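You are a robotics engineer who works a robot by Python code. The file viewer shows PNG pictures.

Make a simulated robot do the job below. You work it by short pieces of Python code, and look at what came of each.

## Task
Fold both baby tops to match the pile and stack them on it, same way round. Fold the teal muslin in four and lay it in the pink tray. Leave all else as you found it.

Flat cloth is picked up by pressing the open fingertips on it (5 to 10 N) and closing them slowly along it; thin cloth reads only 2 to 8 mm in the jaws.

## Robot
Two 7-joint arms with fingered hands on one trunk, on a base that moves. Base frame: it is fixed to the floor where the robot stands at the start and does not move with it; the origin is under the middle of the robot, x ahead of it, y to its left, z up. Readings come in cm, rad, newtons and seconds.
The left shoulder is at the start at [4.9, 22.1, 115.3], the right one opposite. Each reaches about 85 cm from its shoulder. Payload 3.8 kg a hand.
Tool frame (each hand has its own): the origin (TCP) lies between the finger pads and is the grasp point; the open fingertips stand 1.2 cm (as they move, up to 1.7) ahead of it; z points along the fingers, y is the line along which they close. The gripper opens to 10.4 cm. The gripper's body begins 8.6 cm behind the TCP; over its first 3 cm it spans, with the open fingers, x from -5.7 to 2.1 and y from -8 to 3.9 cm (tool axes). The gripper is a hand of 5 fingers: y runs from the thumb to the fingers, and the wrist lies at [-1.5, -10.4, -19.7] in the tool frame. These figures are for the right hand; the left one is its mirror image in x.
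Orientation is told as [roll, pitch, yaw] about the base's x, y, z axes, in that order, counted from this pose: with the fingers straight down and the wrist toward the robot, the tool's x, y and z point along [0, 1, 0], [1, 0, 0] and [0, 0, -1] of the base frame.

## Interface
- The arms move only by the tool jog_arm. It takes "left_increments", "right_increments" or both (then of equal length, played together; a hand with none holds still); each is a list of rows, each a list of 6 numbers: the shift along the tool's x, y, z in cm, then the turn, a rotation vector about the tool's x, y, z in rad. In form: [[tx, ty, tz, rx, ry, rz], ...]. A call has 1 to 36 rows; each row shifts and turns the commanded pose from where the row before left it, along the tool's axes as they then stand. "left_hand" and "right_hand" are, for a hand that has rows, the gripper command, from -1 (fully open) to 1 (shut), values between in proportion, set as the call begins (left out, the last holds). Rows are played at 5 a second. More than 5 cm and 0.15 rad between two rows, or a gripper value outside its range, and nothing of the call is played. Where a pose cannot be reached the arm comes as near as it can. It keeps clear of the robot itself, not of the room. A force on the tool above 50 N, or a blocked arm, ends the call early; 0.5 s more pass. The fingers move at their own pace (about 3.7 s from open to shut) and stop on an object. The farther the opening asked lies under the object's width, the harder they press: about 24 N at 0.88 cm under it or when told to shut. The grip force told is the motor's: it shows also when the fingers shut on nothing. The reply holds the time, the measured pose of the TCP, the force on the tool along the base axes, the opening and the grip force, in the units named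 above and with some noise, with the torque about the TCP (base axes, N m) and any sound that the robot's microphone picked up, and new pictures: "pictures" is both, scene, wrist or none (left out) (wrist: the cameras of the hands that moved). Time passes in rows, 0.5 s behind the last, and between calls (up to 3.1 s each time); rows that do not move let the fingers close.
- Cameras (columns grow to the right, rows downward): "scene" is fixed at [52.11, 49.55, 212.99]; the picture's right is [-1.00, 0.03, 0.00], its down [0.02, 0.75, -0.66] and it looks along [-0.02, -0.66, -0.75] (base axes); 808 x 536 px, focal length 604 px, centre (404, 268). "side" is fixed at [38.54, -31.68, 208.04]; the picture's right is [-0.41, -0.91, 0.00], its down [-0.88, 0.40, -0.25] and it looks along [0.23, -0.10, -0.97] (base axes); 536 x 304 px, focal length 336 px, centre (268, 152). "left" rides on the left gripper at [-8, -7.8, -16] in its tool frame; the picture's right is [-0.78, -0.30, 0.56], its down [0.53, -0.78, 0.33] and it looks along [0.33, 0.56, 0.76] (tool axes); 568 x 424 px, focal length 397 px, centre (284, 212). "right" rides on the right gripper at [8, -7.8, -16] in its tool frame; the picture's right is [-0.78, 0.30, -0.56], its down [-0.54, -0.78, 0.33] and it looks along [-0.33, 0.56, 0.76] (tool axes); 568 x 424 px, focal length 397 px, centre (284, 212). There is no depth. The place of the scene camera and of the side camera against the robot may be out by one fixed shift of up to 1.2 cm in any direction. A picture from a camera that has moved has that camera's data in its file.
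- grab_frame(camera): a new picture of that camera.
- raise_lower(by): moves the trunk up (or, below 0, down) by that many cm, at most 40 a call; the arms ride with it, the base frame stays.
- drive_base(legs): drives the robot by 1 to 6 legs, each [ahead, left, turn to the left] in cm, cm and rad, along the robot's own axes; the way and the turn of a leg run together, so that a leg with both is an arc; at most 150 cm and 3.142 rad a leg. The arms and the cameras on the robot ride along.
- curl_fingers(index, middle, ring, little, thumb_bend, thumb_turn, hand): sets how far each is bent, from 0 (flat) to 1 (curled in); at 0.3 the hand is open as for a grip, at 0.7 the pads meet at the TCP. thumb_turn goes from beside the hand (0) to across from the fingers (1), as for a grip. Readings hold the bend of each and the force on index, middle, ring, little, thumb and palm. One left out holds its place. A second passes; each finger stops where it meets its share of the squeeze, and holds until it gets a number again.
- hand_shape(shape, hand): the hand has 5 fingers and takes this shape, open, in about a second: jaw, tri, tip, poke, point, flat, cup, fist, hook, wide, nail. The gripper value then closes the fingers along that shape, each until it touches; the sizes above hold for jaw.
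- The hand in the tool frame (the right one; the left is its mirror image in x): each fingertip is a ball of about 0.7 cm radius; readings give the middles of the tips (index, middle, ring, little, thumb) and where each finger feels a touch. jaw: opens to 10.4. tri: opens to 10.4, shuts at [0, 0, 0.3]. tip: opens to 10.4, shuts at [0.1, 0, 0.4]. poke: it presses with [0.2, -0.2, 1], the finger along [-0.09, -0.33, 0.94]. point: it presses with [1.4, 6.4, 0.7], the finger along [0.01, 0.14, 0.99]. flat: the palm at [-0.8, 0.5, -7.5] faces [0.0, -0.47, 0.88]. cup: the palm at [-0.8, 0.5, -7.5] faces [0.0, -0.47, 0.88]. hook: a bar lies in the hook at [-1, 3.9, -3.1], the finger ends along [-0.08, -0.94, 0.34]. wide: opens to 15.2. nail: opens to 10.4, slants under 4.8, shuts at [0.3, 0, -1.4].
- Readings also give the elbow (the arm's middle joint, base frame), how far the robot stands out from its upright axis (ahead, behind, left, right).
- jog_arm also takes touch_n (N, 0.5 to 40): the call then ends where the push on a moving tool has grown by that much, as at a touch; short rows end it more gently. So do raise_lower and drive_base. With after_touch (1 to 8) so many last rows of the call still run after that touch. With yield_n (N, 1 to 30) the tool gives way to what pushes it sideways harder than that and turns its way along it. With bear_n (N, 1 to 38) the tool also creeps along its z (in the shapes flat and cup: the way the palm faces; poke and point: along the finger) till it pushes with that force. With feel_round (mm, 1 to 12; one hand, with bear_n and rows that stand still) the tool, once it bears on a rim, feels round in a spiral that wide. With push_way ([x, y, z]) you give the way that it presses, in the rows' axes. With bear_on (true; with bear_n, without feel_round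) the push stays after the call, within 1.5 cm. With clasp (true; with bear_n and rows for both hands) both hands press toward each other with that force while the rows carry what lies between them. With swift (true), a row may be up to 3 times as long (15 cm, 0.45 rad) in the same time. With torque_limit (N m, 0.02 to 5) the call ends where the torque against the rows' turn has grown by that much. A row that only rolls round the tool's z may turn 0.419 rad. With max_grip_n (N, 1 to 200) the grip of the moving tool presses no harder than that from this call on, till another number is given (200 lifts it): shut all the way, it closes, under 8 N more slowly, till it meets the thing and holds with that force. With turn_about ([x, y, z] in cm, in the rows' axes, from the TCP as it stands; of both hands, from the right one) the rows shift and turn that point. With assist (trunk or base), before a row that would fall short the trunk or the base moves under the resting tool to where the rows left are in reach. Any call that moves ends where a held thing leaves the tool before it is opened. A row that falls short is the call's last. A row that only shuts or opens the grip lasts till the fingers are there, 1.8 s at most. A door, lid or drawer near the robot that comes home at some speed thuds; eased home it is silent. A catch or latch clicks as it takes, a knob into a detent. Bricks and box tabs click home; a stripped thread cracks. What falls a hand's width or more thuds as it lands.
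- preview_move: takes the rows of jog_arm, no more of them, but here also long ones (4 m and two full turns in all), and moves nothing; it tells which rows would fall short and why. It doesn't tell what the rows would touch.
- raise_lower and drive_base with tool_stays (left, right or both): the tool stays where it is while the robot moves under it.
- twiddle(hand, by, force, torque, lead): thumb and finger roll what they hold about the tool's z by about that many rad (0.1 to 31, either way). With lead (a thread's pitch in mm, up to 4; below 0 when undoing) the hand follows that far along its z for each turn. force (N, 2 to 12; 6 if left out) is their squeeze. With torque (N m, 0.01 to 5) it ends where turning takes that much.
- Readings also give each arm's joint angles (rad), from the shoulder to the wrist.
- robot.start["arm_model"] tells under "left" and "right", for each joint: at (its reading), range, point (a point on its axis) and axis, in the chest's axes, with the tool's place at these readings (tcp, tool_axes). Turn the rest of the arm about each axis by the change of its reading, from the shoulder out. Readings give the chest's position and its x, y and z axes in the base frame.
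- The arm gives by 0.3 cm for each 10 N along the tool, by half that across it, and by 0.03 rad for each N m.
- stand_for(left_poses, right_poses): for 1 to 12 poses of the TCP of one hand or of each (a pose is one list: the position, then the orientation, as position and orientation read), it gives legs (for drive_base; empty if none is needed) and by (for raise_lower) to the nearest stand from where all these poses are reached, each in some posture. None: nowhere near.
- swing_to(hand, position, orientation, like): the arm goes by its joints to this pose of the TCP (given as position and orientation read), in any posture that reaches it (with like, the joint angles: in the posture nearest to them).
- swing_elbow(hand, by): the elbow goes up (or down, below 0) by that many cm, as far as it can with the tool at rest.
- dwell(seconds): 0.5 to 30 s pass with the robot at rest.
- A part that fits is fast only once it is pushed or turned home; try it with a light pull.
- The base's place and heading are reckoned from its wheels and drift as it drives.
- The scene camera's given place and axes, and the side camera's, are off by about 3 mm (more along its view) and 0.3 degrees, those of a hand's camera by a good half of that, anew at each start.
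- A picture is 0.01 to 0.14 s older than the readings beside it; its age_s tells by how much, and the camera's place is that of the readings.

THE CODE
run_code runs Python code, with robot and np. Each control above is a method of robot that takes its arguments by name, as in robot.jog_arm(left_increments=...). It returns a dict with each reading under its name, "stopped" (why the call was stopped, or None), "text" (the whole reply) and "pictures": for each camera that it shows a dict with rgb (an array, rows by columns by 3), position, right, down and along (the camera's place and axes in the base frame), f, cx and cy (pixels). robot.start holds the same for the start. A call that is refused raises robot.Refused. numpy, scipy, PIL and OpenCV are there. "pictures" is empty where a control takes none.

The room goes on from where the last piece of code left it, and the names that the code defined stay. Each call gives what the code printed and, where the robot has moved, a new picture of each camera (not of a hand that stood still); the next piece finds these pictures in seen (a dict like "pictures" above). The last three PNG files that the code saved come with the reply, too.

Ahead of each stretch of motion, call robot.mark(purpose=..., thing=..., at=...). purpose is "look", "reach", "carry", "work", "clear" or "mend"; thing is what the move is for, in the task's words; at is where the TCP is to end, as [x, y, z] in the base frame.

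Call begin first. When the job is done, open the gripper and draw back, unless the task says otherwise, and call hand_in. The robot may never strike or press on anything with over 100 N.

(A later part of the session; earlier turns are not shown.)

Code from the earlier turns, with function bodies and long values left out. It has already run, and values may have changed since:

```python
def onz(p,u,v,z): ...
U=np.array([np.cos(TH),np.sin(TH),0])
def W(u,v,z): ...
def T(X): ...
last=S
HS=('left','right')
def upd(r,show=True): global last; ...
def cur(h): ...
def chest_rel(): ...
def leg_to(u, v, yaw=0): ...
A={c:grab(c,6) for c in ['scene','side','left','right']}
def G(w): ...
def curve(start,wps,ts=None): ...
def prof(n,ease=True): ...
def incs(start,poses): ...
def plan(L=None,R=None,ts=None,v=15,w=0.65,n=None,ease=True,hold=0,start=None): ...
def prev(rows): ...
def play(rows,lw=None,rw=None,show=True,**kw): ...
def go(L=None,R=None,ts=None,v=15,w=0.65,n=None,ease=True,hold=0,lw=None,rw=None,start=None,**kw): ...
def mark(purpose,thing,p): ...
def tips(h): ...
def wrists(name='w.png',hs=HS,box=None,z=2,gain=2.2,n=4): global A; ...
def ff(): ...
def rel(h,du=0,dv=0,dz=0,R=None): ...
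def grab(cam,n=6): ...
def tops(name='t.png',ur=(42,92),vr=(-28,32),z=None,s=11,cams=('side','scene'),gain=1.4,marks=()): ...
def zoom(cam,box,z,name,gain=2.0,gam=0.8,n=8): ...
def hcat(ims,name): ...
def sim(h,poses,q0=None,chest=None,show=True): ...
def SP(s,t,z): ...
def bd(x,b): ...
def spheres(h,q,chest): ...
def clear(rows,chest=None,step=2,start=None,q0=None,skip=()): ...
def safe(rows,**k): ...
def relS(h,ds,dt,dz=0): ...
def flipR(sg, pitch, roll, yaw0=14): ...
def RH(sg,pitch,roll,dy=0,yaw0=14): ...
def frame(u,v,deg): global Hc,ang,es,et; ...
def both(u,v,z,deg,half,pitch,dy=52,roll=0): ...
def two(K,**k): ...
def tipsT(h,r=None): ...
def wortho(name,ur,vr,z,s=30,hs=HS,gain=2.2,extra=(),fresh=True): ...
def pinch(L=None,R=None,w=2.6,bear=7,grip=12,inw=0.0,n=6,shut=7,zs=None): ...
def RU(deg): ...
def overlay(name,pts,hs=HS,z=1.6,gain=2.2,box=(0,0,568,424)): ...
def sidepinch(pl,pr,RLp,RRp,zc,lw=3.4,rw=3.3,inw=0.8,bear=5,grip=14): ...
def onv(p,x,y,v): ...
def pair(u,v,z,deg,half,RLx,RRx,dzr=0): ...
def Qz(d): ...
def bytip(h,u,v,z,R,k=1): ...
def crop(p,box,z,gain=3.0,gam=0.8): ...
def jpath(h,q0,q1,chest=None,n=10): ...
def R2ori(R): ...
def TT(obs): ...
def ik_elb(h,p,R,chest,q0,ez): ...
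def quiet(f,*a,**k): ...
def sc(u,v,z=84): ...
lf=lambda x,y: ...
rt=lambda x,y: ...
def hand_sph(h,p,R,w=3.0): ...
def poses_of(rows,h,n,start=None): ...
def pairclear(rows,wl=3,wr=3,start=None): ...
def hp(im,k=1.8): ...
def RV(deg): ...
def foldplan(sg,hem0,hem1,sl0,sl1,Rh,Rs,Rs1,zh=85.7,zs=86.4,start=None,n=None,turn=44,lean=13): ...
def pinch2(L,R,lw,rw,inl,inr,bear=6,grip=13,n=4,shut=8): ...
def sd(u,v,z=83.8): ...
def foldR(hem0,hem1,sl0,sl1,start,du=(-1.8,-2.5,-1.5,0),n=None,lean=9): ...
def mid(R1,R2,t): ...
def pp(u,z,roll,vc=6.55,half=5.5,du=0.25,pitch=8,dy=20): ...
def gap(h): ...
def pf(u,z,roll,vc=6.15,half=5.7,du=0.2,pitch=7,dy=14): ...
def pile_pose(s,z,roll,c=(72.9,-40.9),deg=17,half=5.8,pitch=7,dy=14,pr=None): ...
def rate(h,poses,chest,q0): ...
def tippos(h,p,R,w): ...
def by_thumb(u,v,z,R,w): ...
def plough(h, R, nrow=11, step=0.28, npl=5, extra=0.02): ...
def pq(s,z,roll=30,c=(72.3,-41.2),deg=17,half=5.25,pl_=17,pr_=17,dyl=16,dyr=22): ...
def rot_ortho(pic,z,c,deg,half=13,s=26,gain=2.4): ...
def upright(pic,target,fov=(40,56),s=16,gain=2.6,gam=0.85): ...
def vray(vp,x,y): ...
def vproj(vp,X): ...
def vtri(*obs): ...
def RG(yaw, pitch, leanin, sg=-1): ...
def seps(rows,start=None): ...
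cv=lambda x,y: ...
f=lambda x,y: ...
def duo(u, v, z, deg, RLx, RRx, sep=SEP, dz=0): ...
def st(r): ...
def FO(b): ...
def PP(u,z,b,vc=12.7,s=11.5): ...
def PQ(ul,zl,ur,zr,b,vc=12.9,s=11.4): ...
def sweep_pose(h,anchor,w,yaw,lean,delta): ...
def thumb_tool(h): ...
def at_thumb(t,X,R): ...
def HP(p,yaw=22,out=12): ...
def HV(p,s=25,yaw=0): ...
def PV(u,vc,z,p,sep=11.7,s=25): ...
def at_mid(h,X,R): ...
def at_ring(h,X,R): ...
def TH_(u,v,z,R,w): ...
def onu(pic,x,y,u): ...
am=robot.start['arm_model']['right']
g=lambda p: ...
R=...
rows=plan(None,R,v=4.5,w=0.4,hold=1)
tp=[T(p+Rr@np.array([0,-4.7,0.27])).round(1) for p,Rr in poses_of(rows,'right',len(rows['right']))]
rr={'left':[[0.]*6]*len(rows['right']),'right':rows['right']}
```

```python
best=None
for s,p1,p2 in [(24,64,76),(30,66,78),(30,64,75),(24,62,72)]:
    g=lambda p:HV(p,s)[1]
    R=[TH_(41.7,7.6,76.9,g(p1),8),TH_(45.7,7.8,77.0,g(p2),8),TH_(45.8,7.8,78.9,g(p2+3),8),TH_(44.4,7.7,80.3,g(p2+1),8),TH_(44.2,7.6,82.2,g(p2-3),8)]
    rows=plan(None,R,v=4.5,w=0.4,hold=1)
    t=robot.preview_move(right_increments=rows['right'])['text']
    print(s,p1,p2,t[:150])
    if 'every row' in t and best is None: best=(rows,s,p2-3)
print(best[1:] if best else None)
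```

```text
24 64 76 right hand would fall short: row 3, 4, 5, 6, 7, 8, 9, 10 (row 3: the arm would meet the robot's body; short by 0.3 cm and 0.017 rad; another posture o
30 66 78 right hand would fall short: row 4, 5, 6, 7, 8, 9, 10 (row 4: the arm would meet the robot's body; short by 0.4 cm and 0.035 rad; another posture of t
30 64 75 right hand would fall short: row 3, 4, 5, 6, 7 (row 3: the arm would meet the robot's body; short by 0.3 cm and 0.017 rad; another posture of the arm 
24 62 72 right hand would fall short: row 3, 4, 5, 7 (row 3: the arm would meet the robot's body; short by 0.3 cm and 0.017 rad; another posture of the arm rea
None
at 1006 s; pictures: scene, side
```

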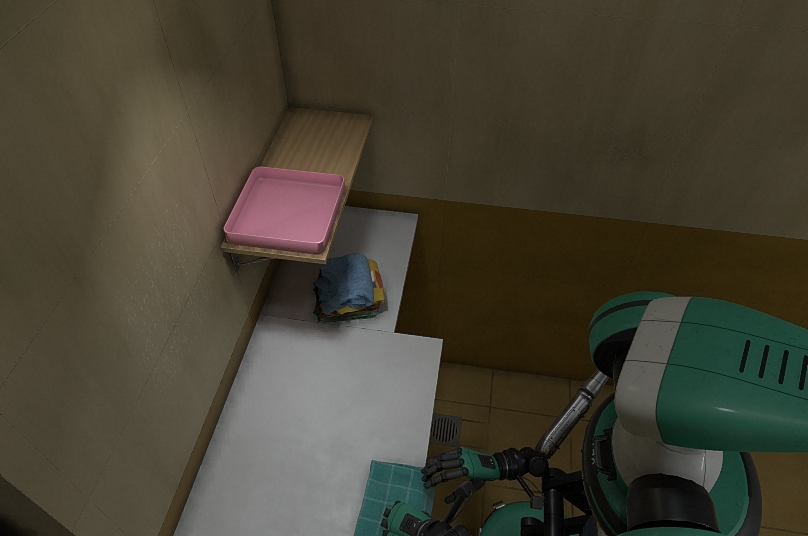

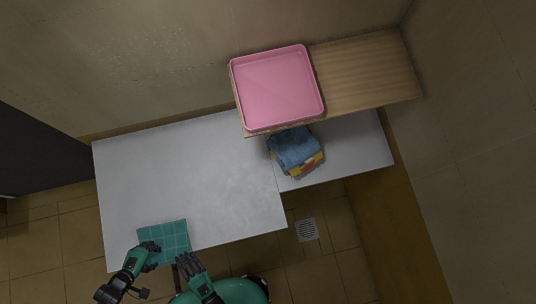

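```python
mark('reach','teal muslin',W(44.5,7.6,84))
r=upd(robot.drive_base(legs=[leg_to(-1,12.5,0)],tool_stays='both'))
g=lambda p:HV(p,24)[1]
R=[TH_(41.3,7.5,76.9,g(72),8),TH_(45.7,7.7,77.0,g(80),8),TH_(45.8,7.7,78.9,g(81),8),TH_(44.4,7.6,80.3,g(78),8),TH_(44.2,7.6,82.2,g(74),8)]
rows=plan(None,R,v=4.5,w=0.4,hold=1)
print(safe(rows,skip=('table',)))
for h in HS: A[h]=grab(h,6)
print('table edge (left cam)',T(onz(A['left'],752/1.5,222/1.5,82.9)))
wrists('m74.png',z=1.5,box=(0,0,568,424))
```

```text
t 1007.8 stopped None
   L uvz [46.23 15.4  84.48] F [0.0, 0.4, 0.4] w 2.85 g 0.1 q [ 0.43  0.46 -0.69  1.77  0.56 -1.06  0.47] elb [13. 46. 99.]
   R uvz [41.73  7.46 82.21] F [-0.4, 0.5, -1.3] w 8.12 g 0.0 q [-0.04  0.53 -0.83  1.65 -2.03 -0.68  2.61] elb [  1. -22.  97.]
 clearance right {} ikerr 0.0
preview 33 rows: every row is in reach
right fingertips at the last pose, as now bent (base frame): [[47.4, -0.3, 91.2], [47.7, -2.0, 91.1], [47.8, -3.7, 91.1], [46.7, -5.5, 91.2], [44.8, -0.5, 82.1]]
True
table edge (left cam) [44.78  2.75 82.9 ]
at 1008 s; pictures: scene, side, m74.png
```

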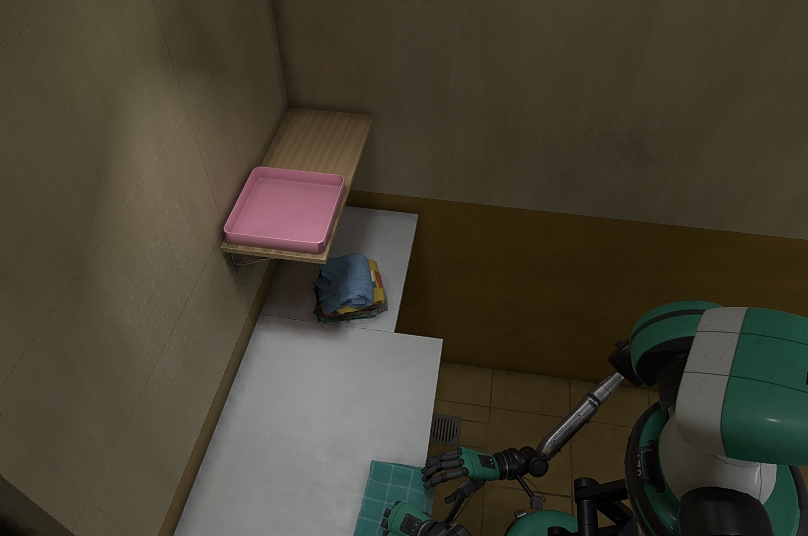

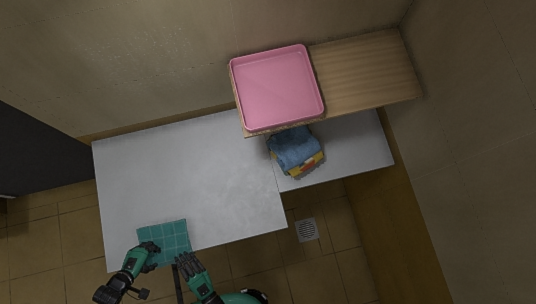

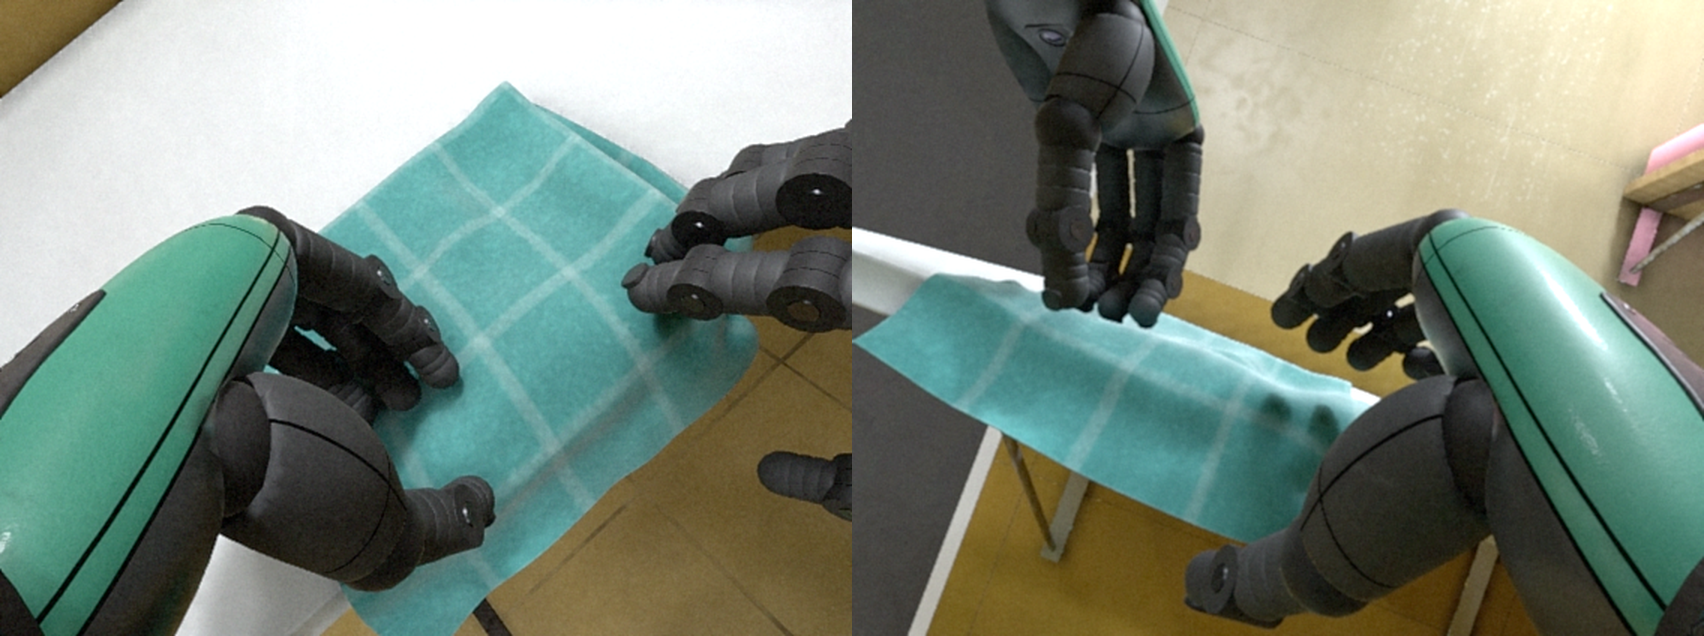

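```python
R=[TH_(41.0,7.5,76.9,g(72),8),TH_(45.4,7.7,77.0,g(80),8)]
rows=plan(None,R,v=5,w=0.45,hold=1)
rr={'left':[[0.]*6]*len(rows['right']),'right':rows['right']}
if safe(rows,skip=('table',)) and pairclear(rr,3,8)>2:
    play(rows)
    print([x.round(1) for x in tipsT('right')],last['right_finger forces'])
    wrists('m75.png',z=1.5,box=(0,0,568,424))
    hcat([crop(A['right'],(0,170,330,424),4.5,2.4,0.8)],'m76.png')
```

```text
clearance right {} ikerr 0.0
preview 13 rows: every row is in reach
right fingertips at the last pose, as now bent (base frame): [[47.6, -0.3, 86.2], [48.0, -1.9, 86.1], [48.0, -3.7, 86.1], [47.0, -5.4, 86.2], [46.0, -0.6, 76.8]]
 hand-hand (4.6, 'tip', 'tip', 12)
t 1011.2 stopped None
   L uvz [46.19 15.37 84.49] F [-0.2, 0.2, 0.4] w 2.85 g 0.0 q [ 0.43  0.46 -0.69  1.77  0.56 -1.06  0.47] elb [13. 46. 99.]
   R uvz [45.89  7.51 81.61] F [-0.6, 0.4, -1.2] w 8.12 g 0.2 q [ 0.27  0.36 -1.05  1.08 -2.32 -1.19  2.89] elb [  9. -17.  96.]
[array([46.8,  8.2, 86.2]), array([47.5,  6.6, 86.1]), array([47.9,  4.9, 86.1]), array([47.2,  2.9, 86.1]), array([45.3,  7.6, 76.8])] [0.1, 0.0, 0.1, 0.0, 0.0, 0.0]
at 1011 s; pictures: scene, right, side, m75.png, m76.png
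```

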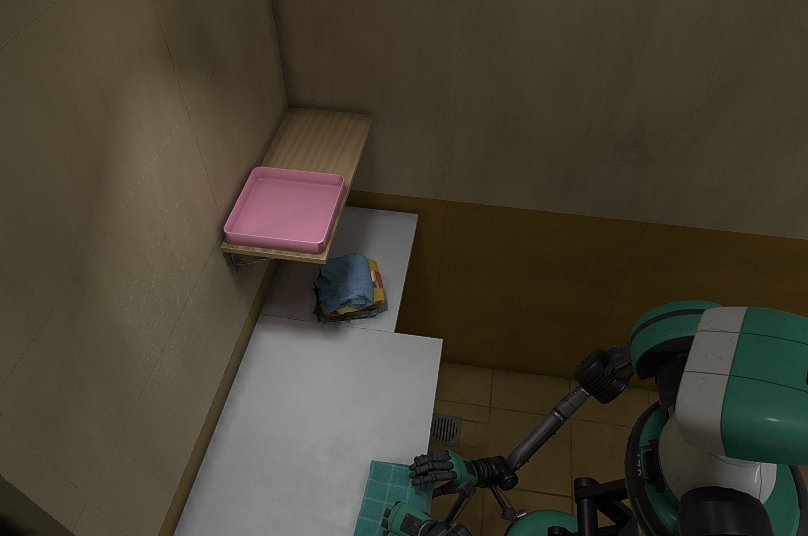

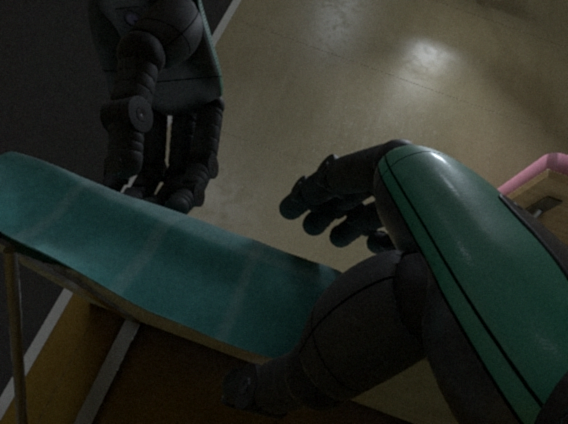

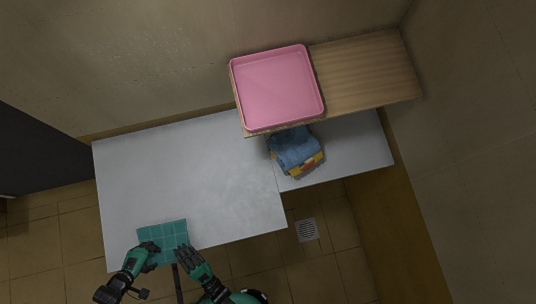

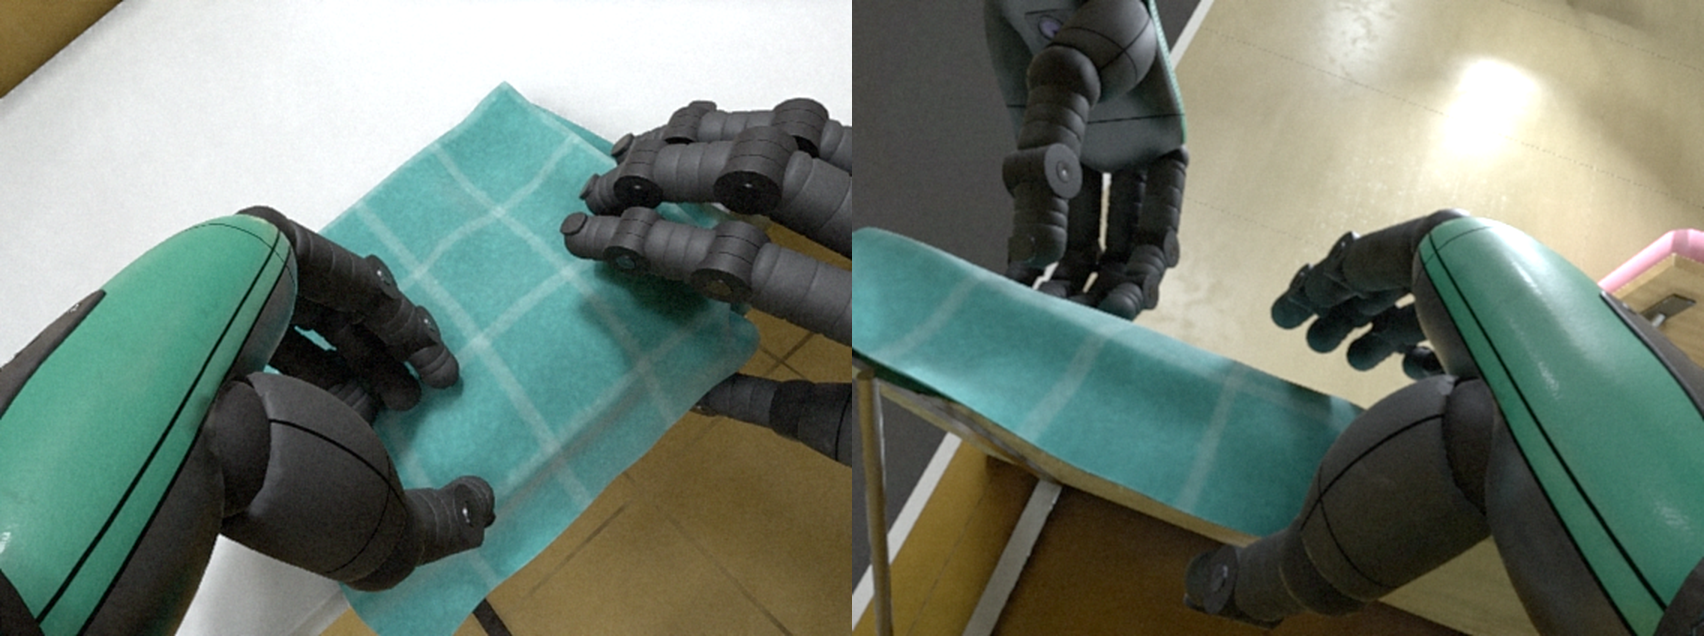

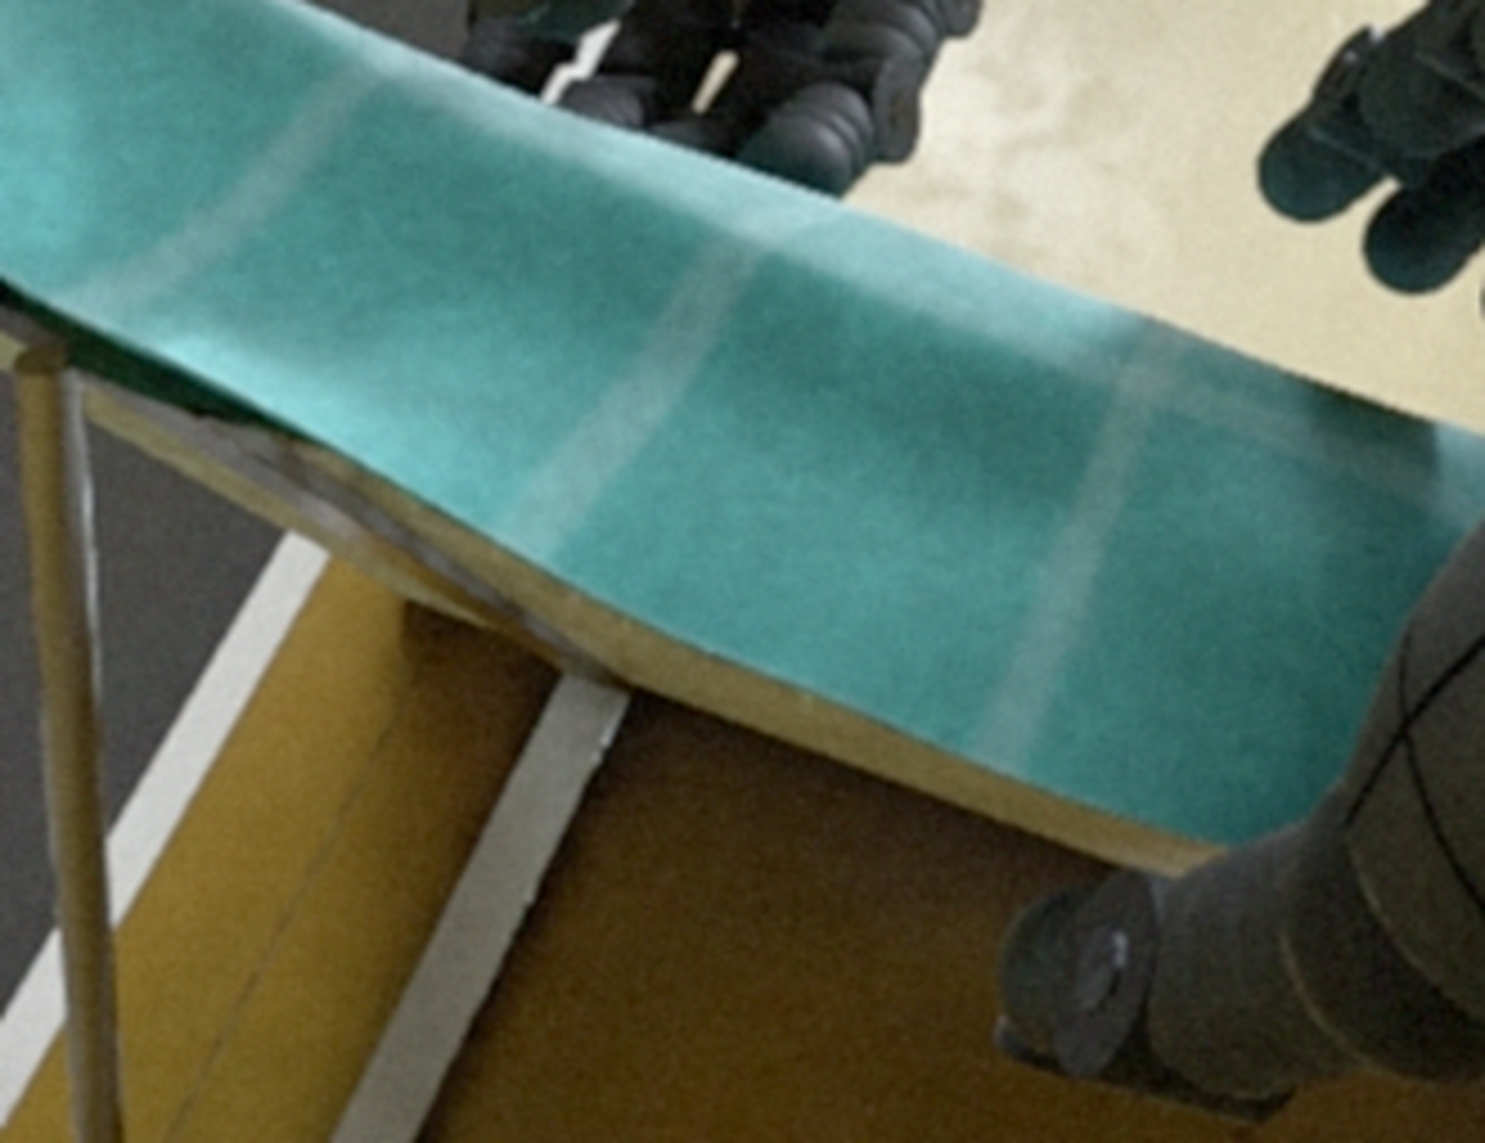

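```python
R=[TH_(45.5,7.7,79.3,g(80),8),TH_(44.3,7.6,80.3,g(77),8),TH_(44.05,7.6,81.2,g(75),8),TH_(44.05,7.6,82.5,g(72),8)]
rows=plan(None,R,v=3.5,w=0.4,hold=1)
tp=[T(p+Rr@np.array([0,-4.7,0.27])).round(2) for p,Rr in poses_of(rows,'right',len(rows['right']))]
print(min(np.hypot(max(45.1-x[0],0),max(80.7-x[2],0)) for x in tp))
if safe(rows,skip=('table',)):
    play(rows,touch_n=5)
    print([x.round(1) for x in tipsT('right')],last['right_finger forces'])
    wrists('m77.png',z=1.5,box=(0,0,568,424))
    A['scene']=grab('scene',6)
    hcat([crop(A['right'],(0,200,330,424),3.2,2.4,0.8),crop(A['left'],(400,90,568,300),3.4,2.8,0.8)],'m78.png')
```

```text
0.8381527307120172
 clearance right {} ikerr 0.0
preview 17 rows: every row is in reach
right fingertips at the last pose, as now bent (base frame): [[47.6, -0.3, 91.5], [48.0, -1.9, 91.3], [48.0, -3.7, 91.3], [47.0, -5.5, 91.4], [44.8, -0.4, 82.4]]
t 1015.1 stopped None
   L uvz [46.19 15.37 84.49] F [0.0, 0.1, 0.4] w 2.85 g 0.1 q [ 0.43  0.46 -0.69  1.77  0.56 -1.06  0.47] elb [13. 46. 99.]
   R uvz [45.33  7.61 87.03] F [-0.4, 0.3, -1.2] w 8.12 g 0.0 q [ 0.15  0.53 -0.96  1.54 -2.12 -0.88  2.67] elb [  6. -22.  98.]
[array([46.9,  8.3, 91.4]), array([47.6,  6.7, 91.2]), array([48. ,  5. , 91.2]), array([47.2,  3. , 91.3]), array([44.1,  7.7, 82.4])] [0.0, 0.0, 0.1, 0.1, 0.0, 0.1]
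at 1015 s; pictures: scene, right, side, m77.png, m78.png
```

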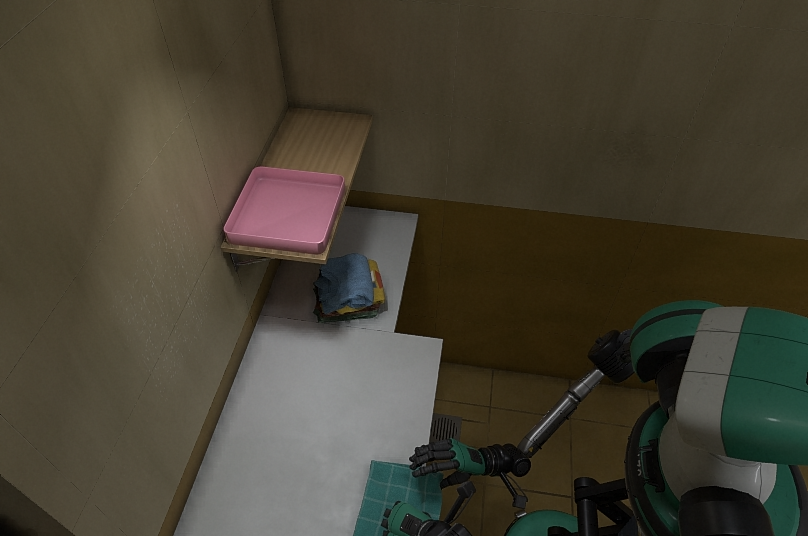

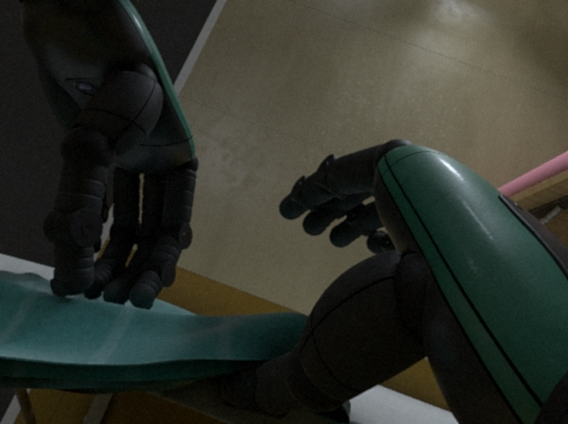

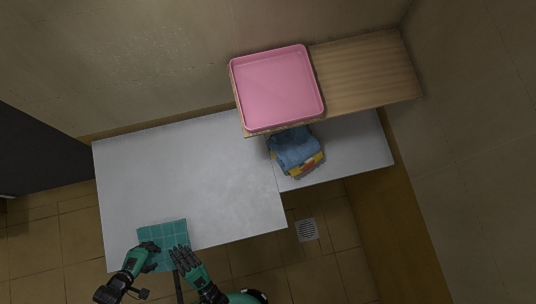

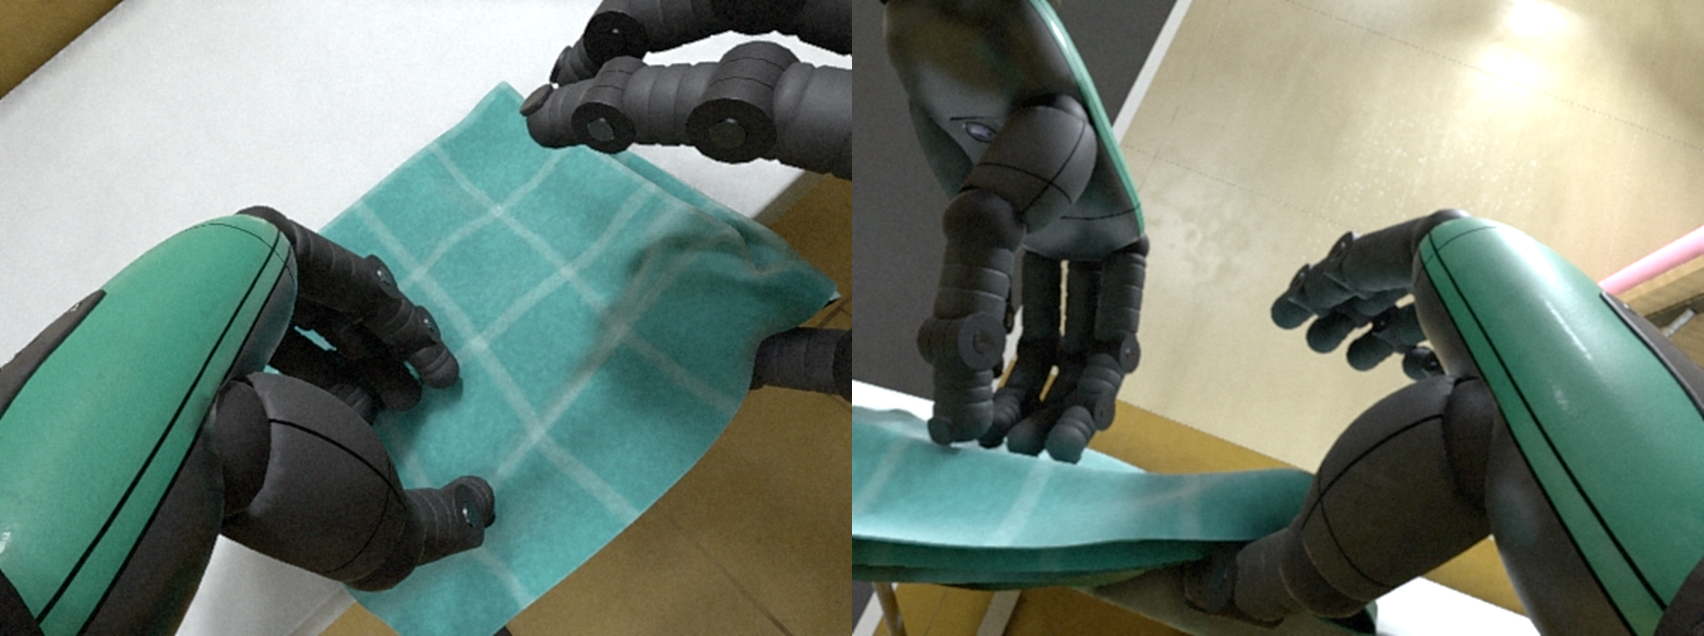

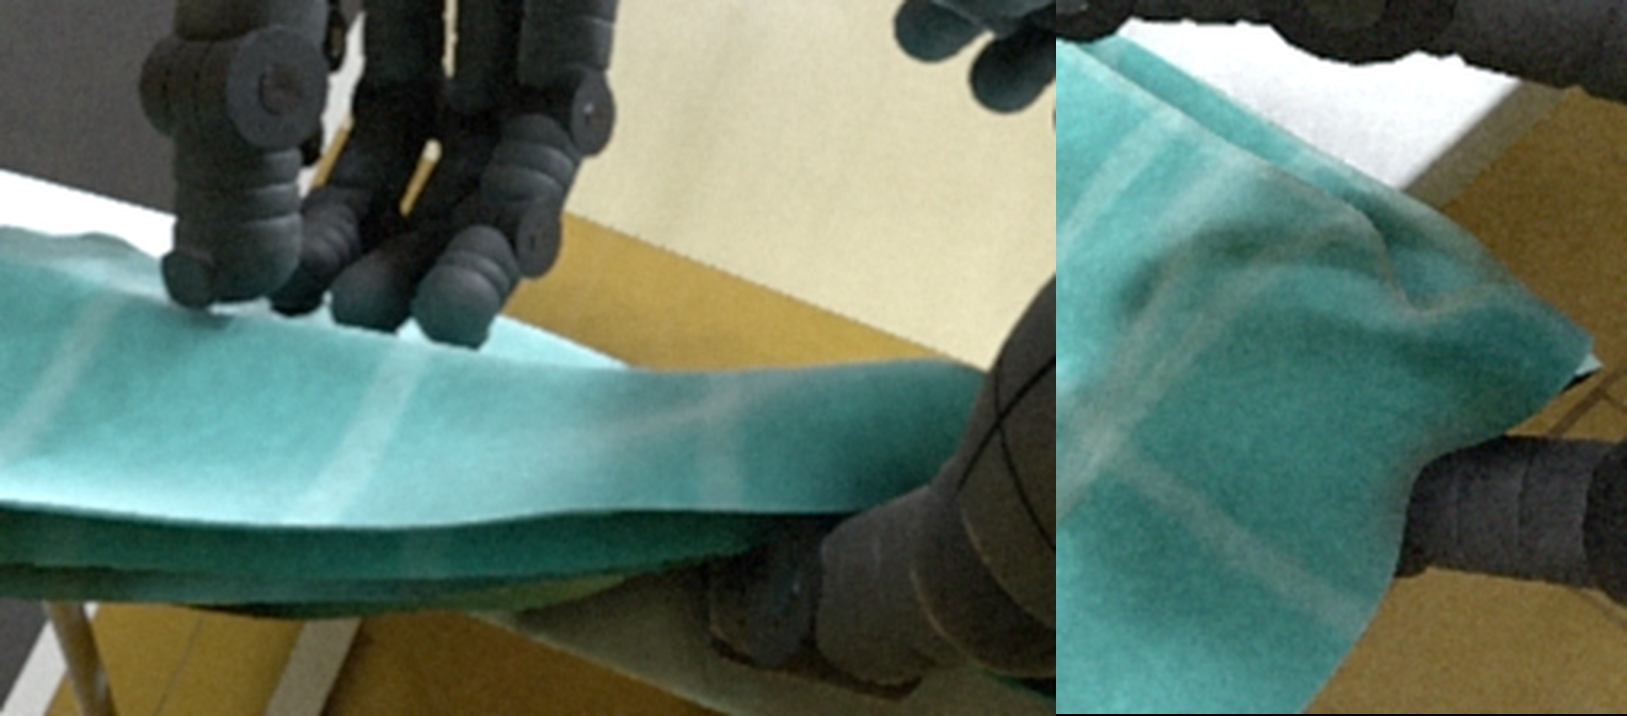

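```python
n=15
poses=[TH_(44.05,7.6,82.5+0.6*min(1,(i+1)/8),g(72-6*(i+1)/n),max(0.1,8-0.56*(i+1))) for i in range(n)]
rows={'right':incs(cur('right'),poses)+[[0.]*6]*3}
if safe(rows,skip=('table',)):
    mark('reach','teal muslin',poses[-1][0])
    play(rows,rw=0,max_grip_n=14)
    print([x.round(1) for x in tipsT('right')],gap('right'),last['right_finger forces'])
    wrists('m79.png',z=1.5,box=(0,0,568,424))
```

```text
clearance right {} ikerr 0.0
preview 18 rows: every row is in reach
right fingertips at the last pose, as now bent (base frame): [[46.8, -0.3, 88.1], [47.2, -1.9, 87.9], [47.2, -3.6, 87.8], [46.2, -5.4, 88.0], [43.0, -0.2, 79.4]]
t 1018.9 stopped None
   L uvz [46.18 15.37 84.5 ] F [0.1, 0.2, 0.4] w 2.85 g 0.1 q [ 0.43  0.46 -0.69  1.77  0.56 -1.06  0.47] elb [13. 46. 99.]
   R uvz [44.09  7.46 83.91] F [0.1, 0.5, 0.6] w 0.0 g 14.3 q [ 0.12  0.54 -0.96  1.54 -2.06 -0.83  2.66] elb [  5. -22.  97.]
[array([44.3,  8.3, 84.2]), array([45.1,  6.7, 83.8]), array([45.2,  4.9, 83.5]), array([44.7,  3.1, 83.9]), array([44. ,  7.6, 82.8])] (1.46, 14.3) [0.0, 0.1, 0.0, 0.0, 0.0, 0.0]
at 1019 s; pictures: scene, right, side, m79.png
```

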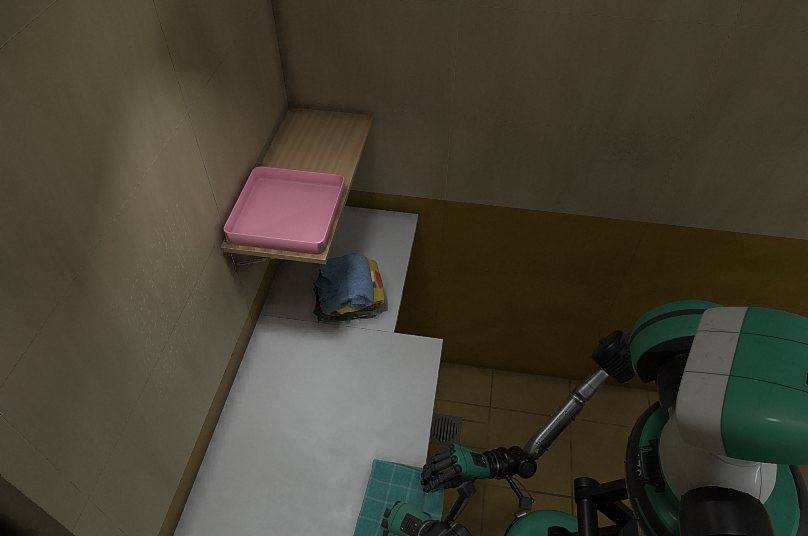

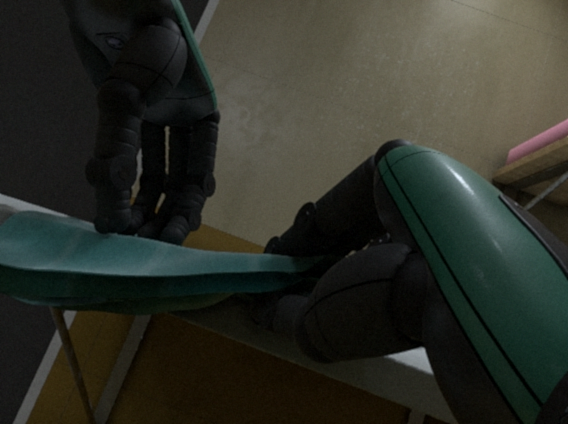

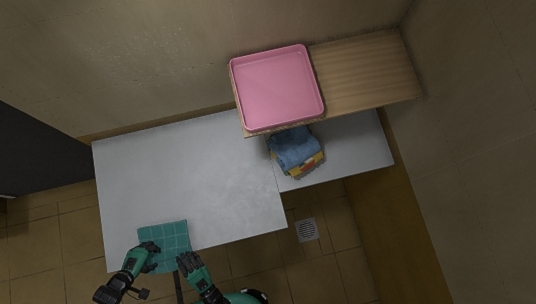

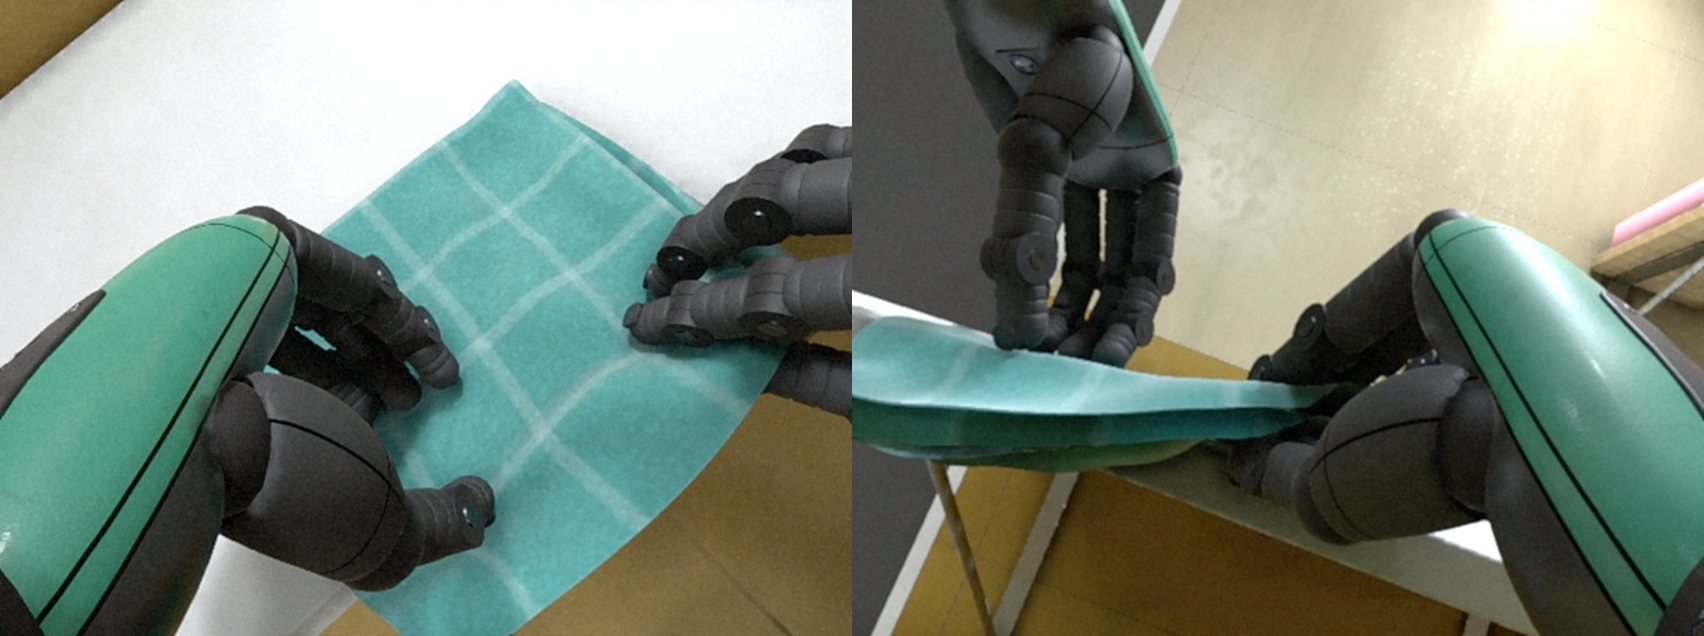

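```python
gl=lambda p:HV(p,24)[0]
pl,Rl=cur('left')
L=[(pl+W(-0.6,0.5,2.6),mid(Rl,gl(72),0.08)),(W(40,19,87),mid(Rl,gl(72),0.5)),TH_(37.3,19,80,gl(66),8),TH_(40.0,18.9,77.3,gl(74),8),TH_(45.2,18.6,77.3,gl(79),8)]
rows=plan(L,None,v=9,w=0.6,hold=1)
rr={'right':[[0.]*6]*len(rows['left']),'left':rows['left']}
print([tuple(T(p+Rr@np.array([0,-4.7,0.27])).round(1)[[0,2]].tolist()) for p,Rr in poses_of(rows,'left',len(rows['left']))][::2])
if safe(rows,skip=('table',)) and pairclear(rr,8,0)>2:
    mark('reach','teal muslin',W(44,18.7,84))
    play({'left':rows['left'][:4]},show=False)
    play({'left':rows['left'][4:]},lw=8)
    print([x.round(1) for x in tipsT('left')])
    wrists('m80.png',z=1.5,box=(0,0,568,424))
```

```text
[(41.7, 84.4), (41.7, 85.2), (41.4, 86.2), (41.0, 86.1), (38.7, 85.1), (36.6, 84.2), (36.5, 83.0), (36.8, 81.2), (37.4, 79.7), (38.3, 78.3), (39.6, 77.4), (41.2, 77.3), (43.3, 77.3), (44.9, 77.3), (45.2, 77.3)]
 clearance left {} ikerr 0.0
preview 29 rows: every row is in reach
left fingertips at the last pose, as now bent (base frame): [[49.0, 9.4, 83.9], [50.0, 10.8, 83.8], [50.6, 12.4, 83.8], [50.4, 14.2, 84.1], [48.5, 10.0, 79.5]]
 hand-hand (6.1, 'tip', 'tip', 0)
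t 1026.3 stopped None
   L uvz [45.99 18.77 81.82] F [-0.4, -0.2, 0.3] w 8.12 g 0.1 q [-0.03  0.05 -0.27  1.12 -0.08  1.02  0.2 ] elb [ 2. 36. 94.]
   R uvz [44.08  7.46 83.89] F [0.1, 0.5, 0.5] w 0.0 g 13.6 q [ 0.12  0.54 -0.96  1.54 -2.06 -0.83  2.66] elb [  5. -22.  97.]
[array([47. , 18.1, 86.4]), array([47.7, 19.6, 86.3]), array([48. , 21.4, 86.3]), array([47.3, 23.3, 86.4]), array([45.3, 18.7, 77.1])]
at 1026 s; pictures: scene, left, side, m80.png
```

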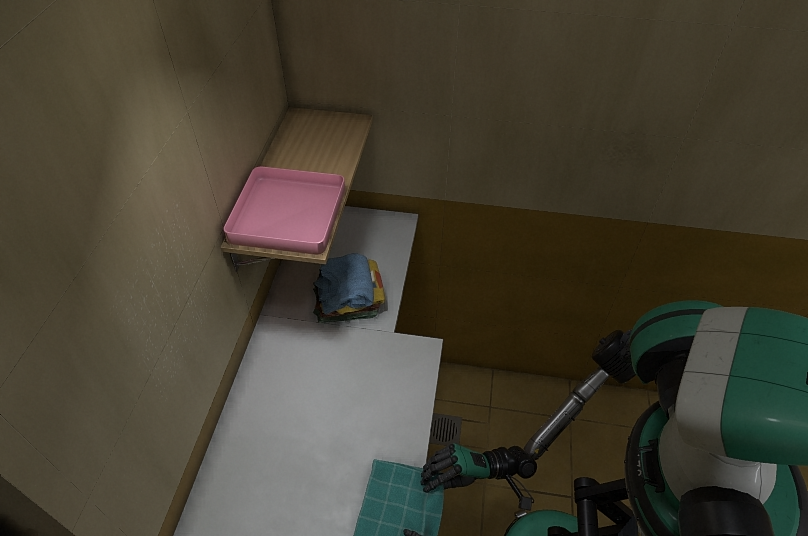

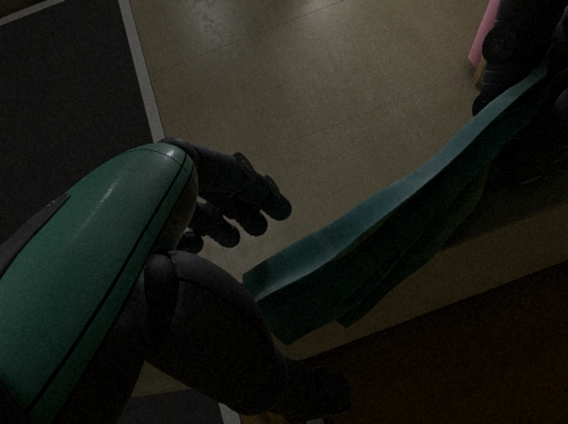

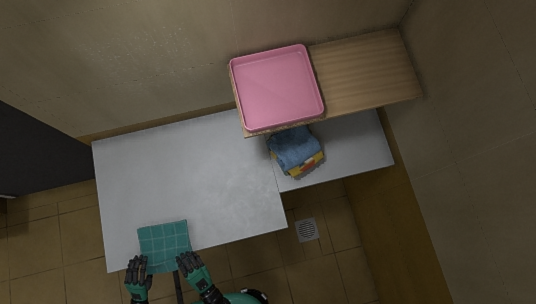

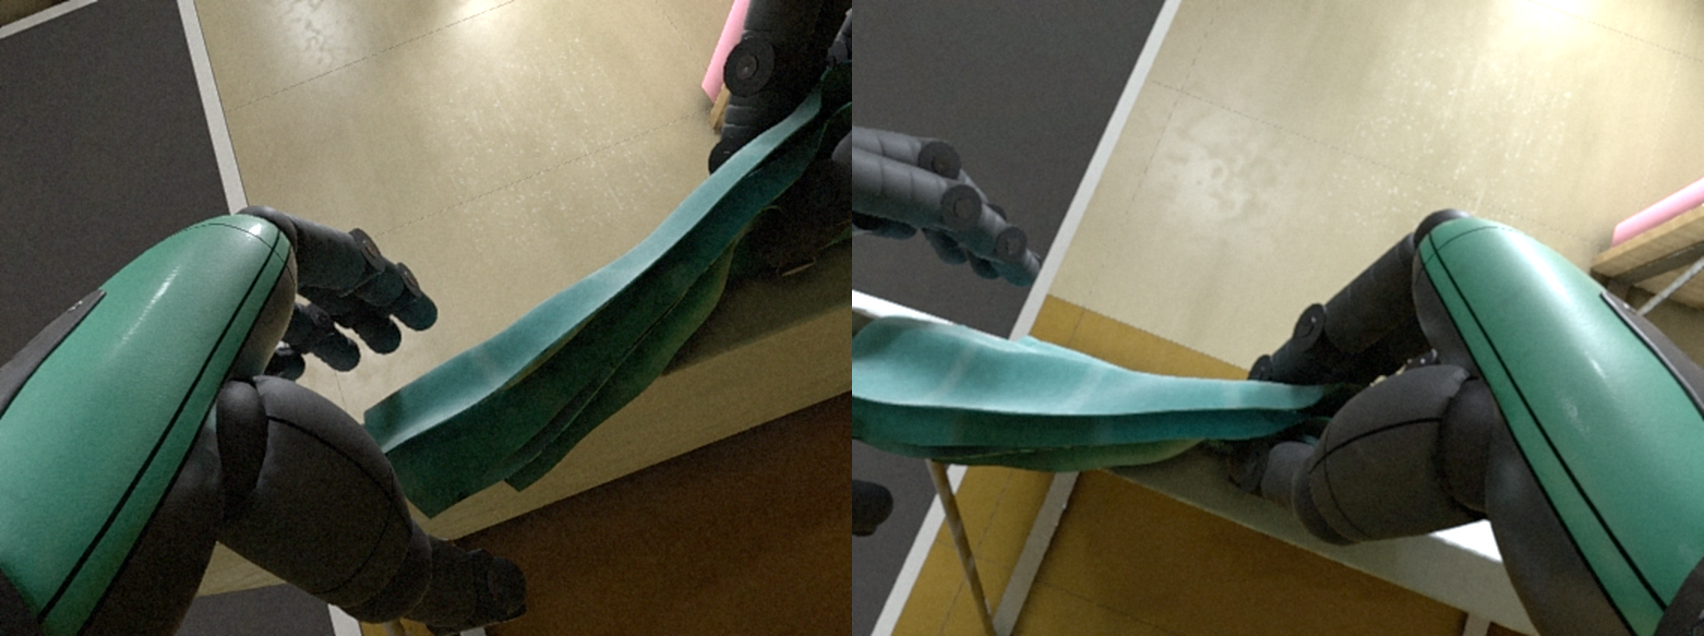

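```python
A['left']=grab('left',8)
for nm,x,y in [('lowest',517,490),('third',431,517),('top',384,452)]:
    print(nm,[onu(A['left'],x/1.5,y/1.5,u) for u in (41,42.5,44)])
hcat([crop(A['left'],(220,150,520,400),5,4.0,0.7)],'m81.png')
```

```text
lowest [array([41. , 17.4, 78.8]), array([42.5, 17.3, 78.9]), array([44. , 17.2, 79.1])]
third [array([41. , 19.4, 78.9]), array([42.5, 19.5, 79.1]), array([44. , 19.7, 79.2])]
top [array([41. , 20. , 80.7]), array([42.5, 20.2, 81. ]), array([44. , 20.4, 81.3])]
at 1026 s; pictures: m81.png
```

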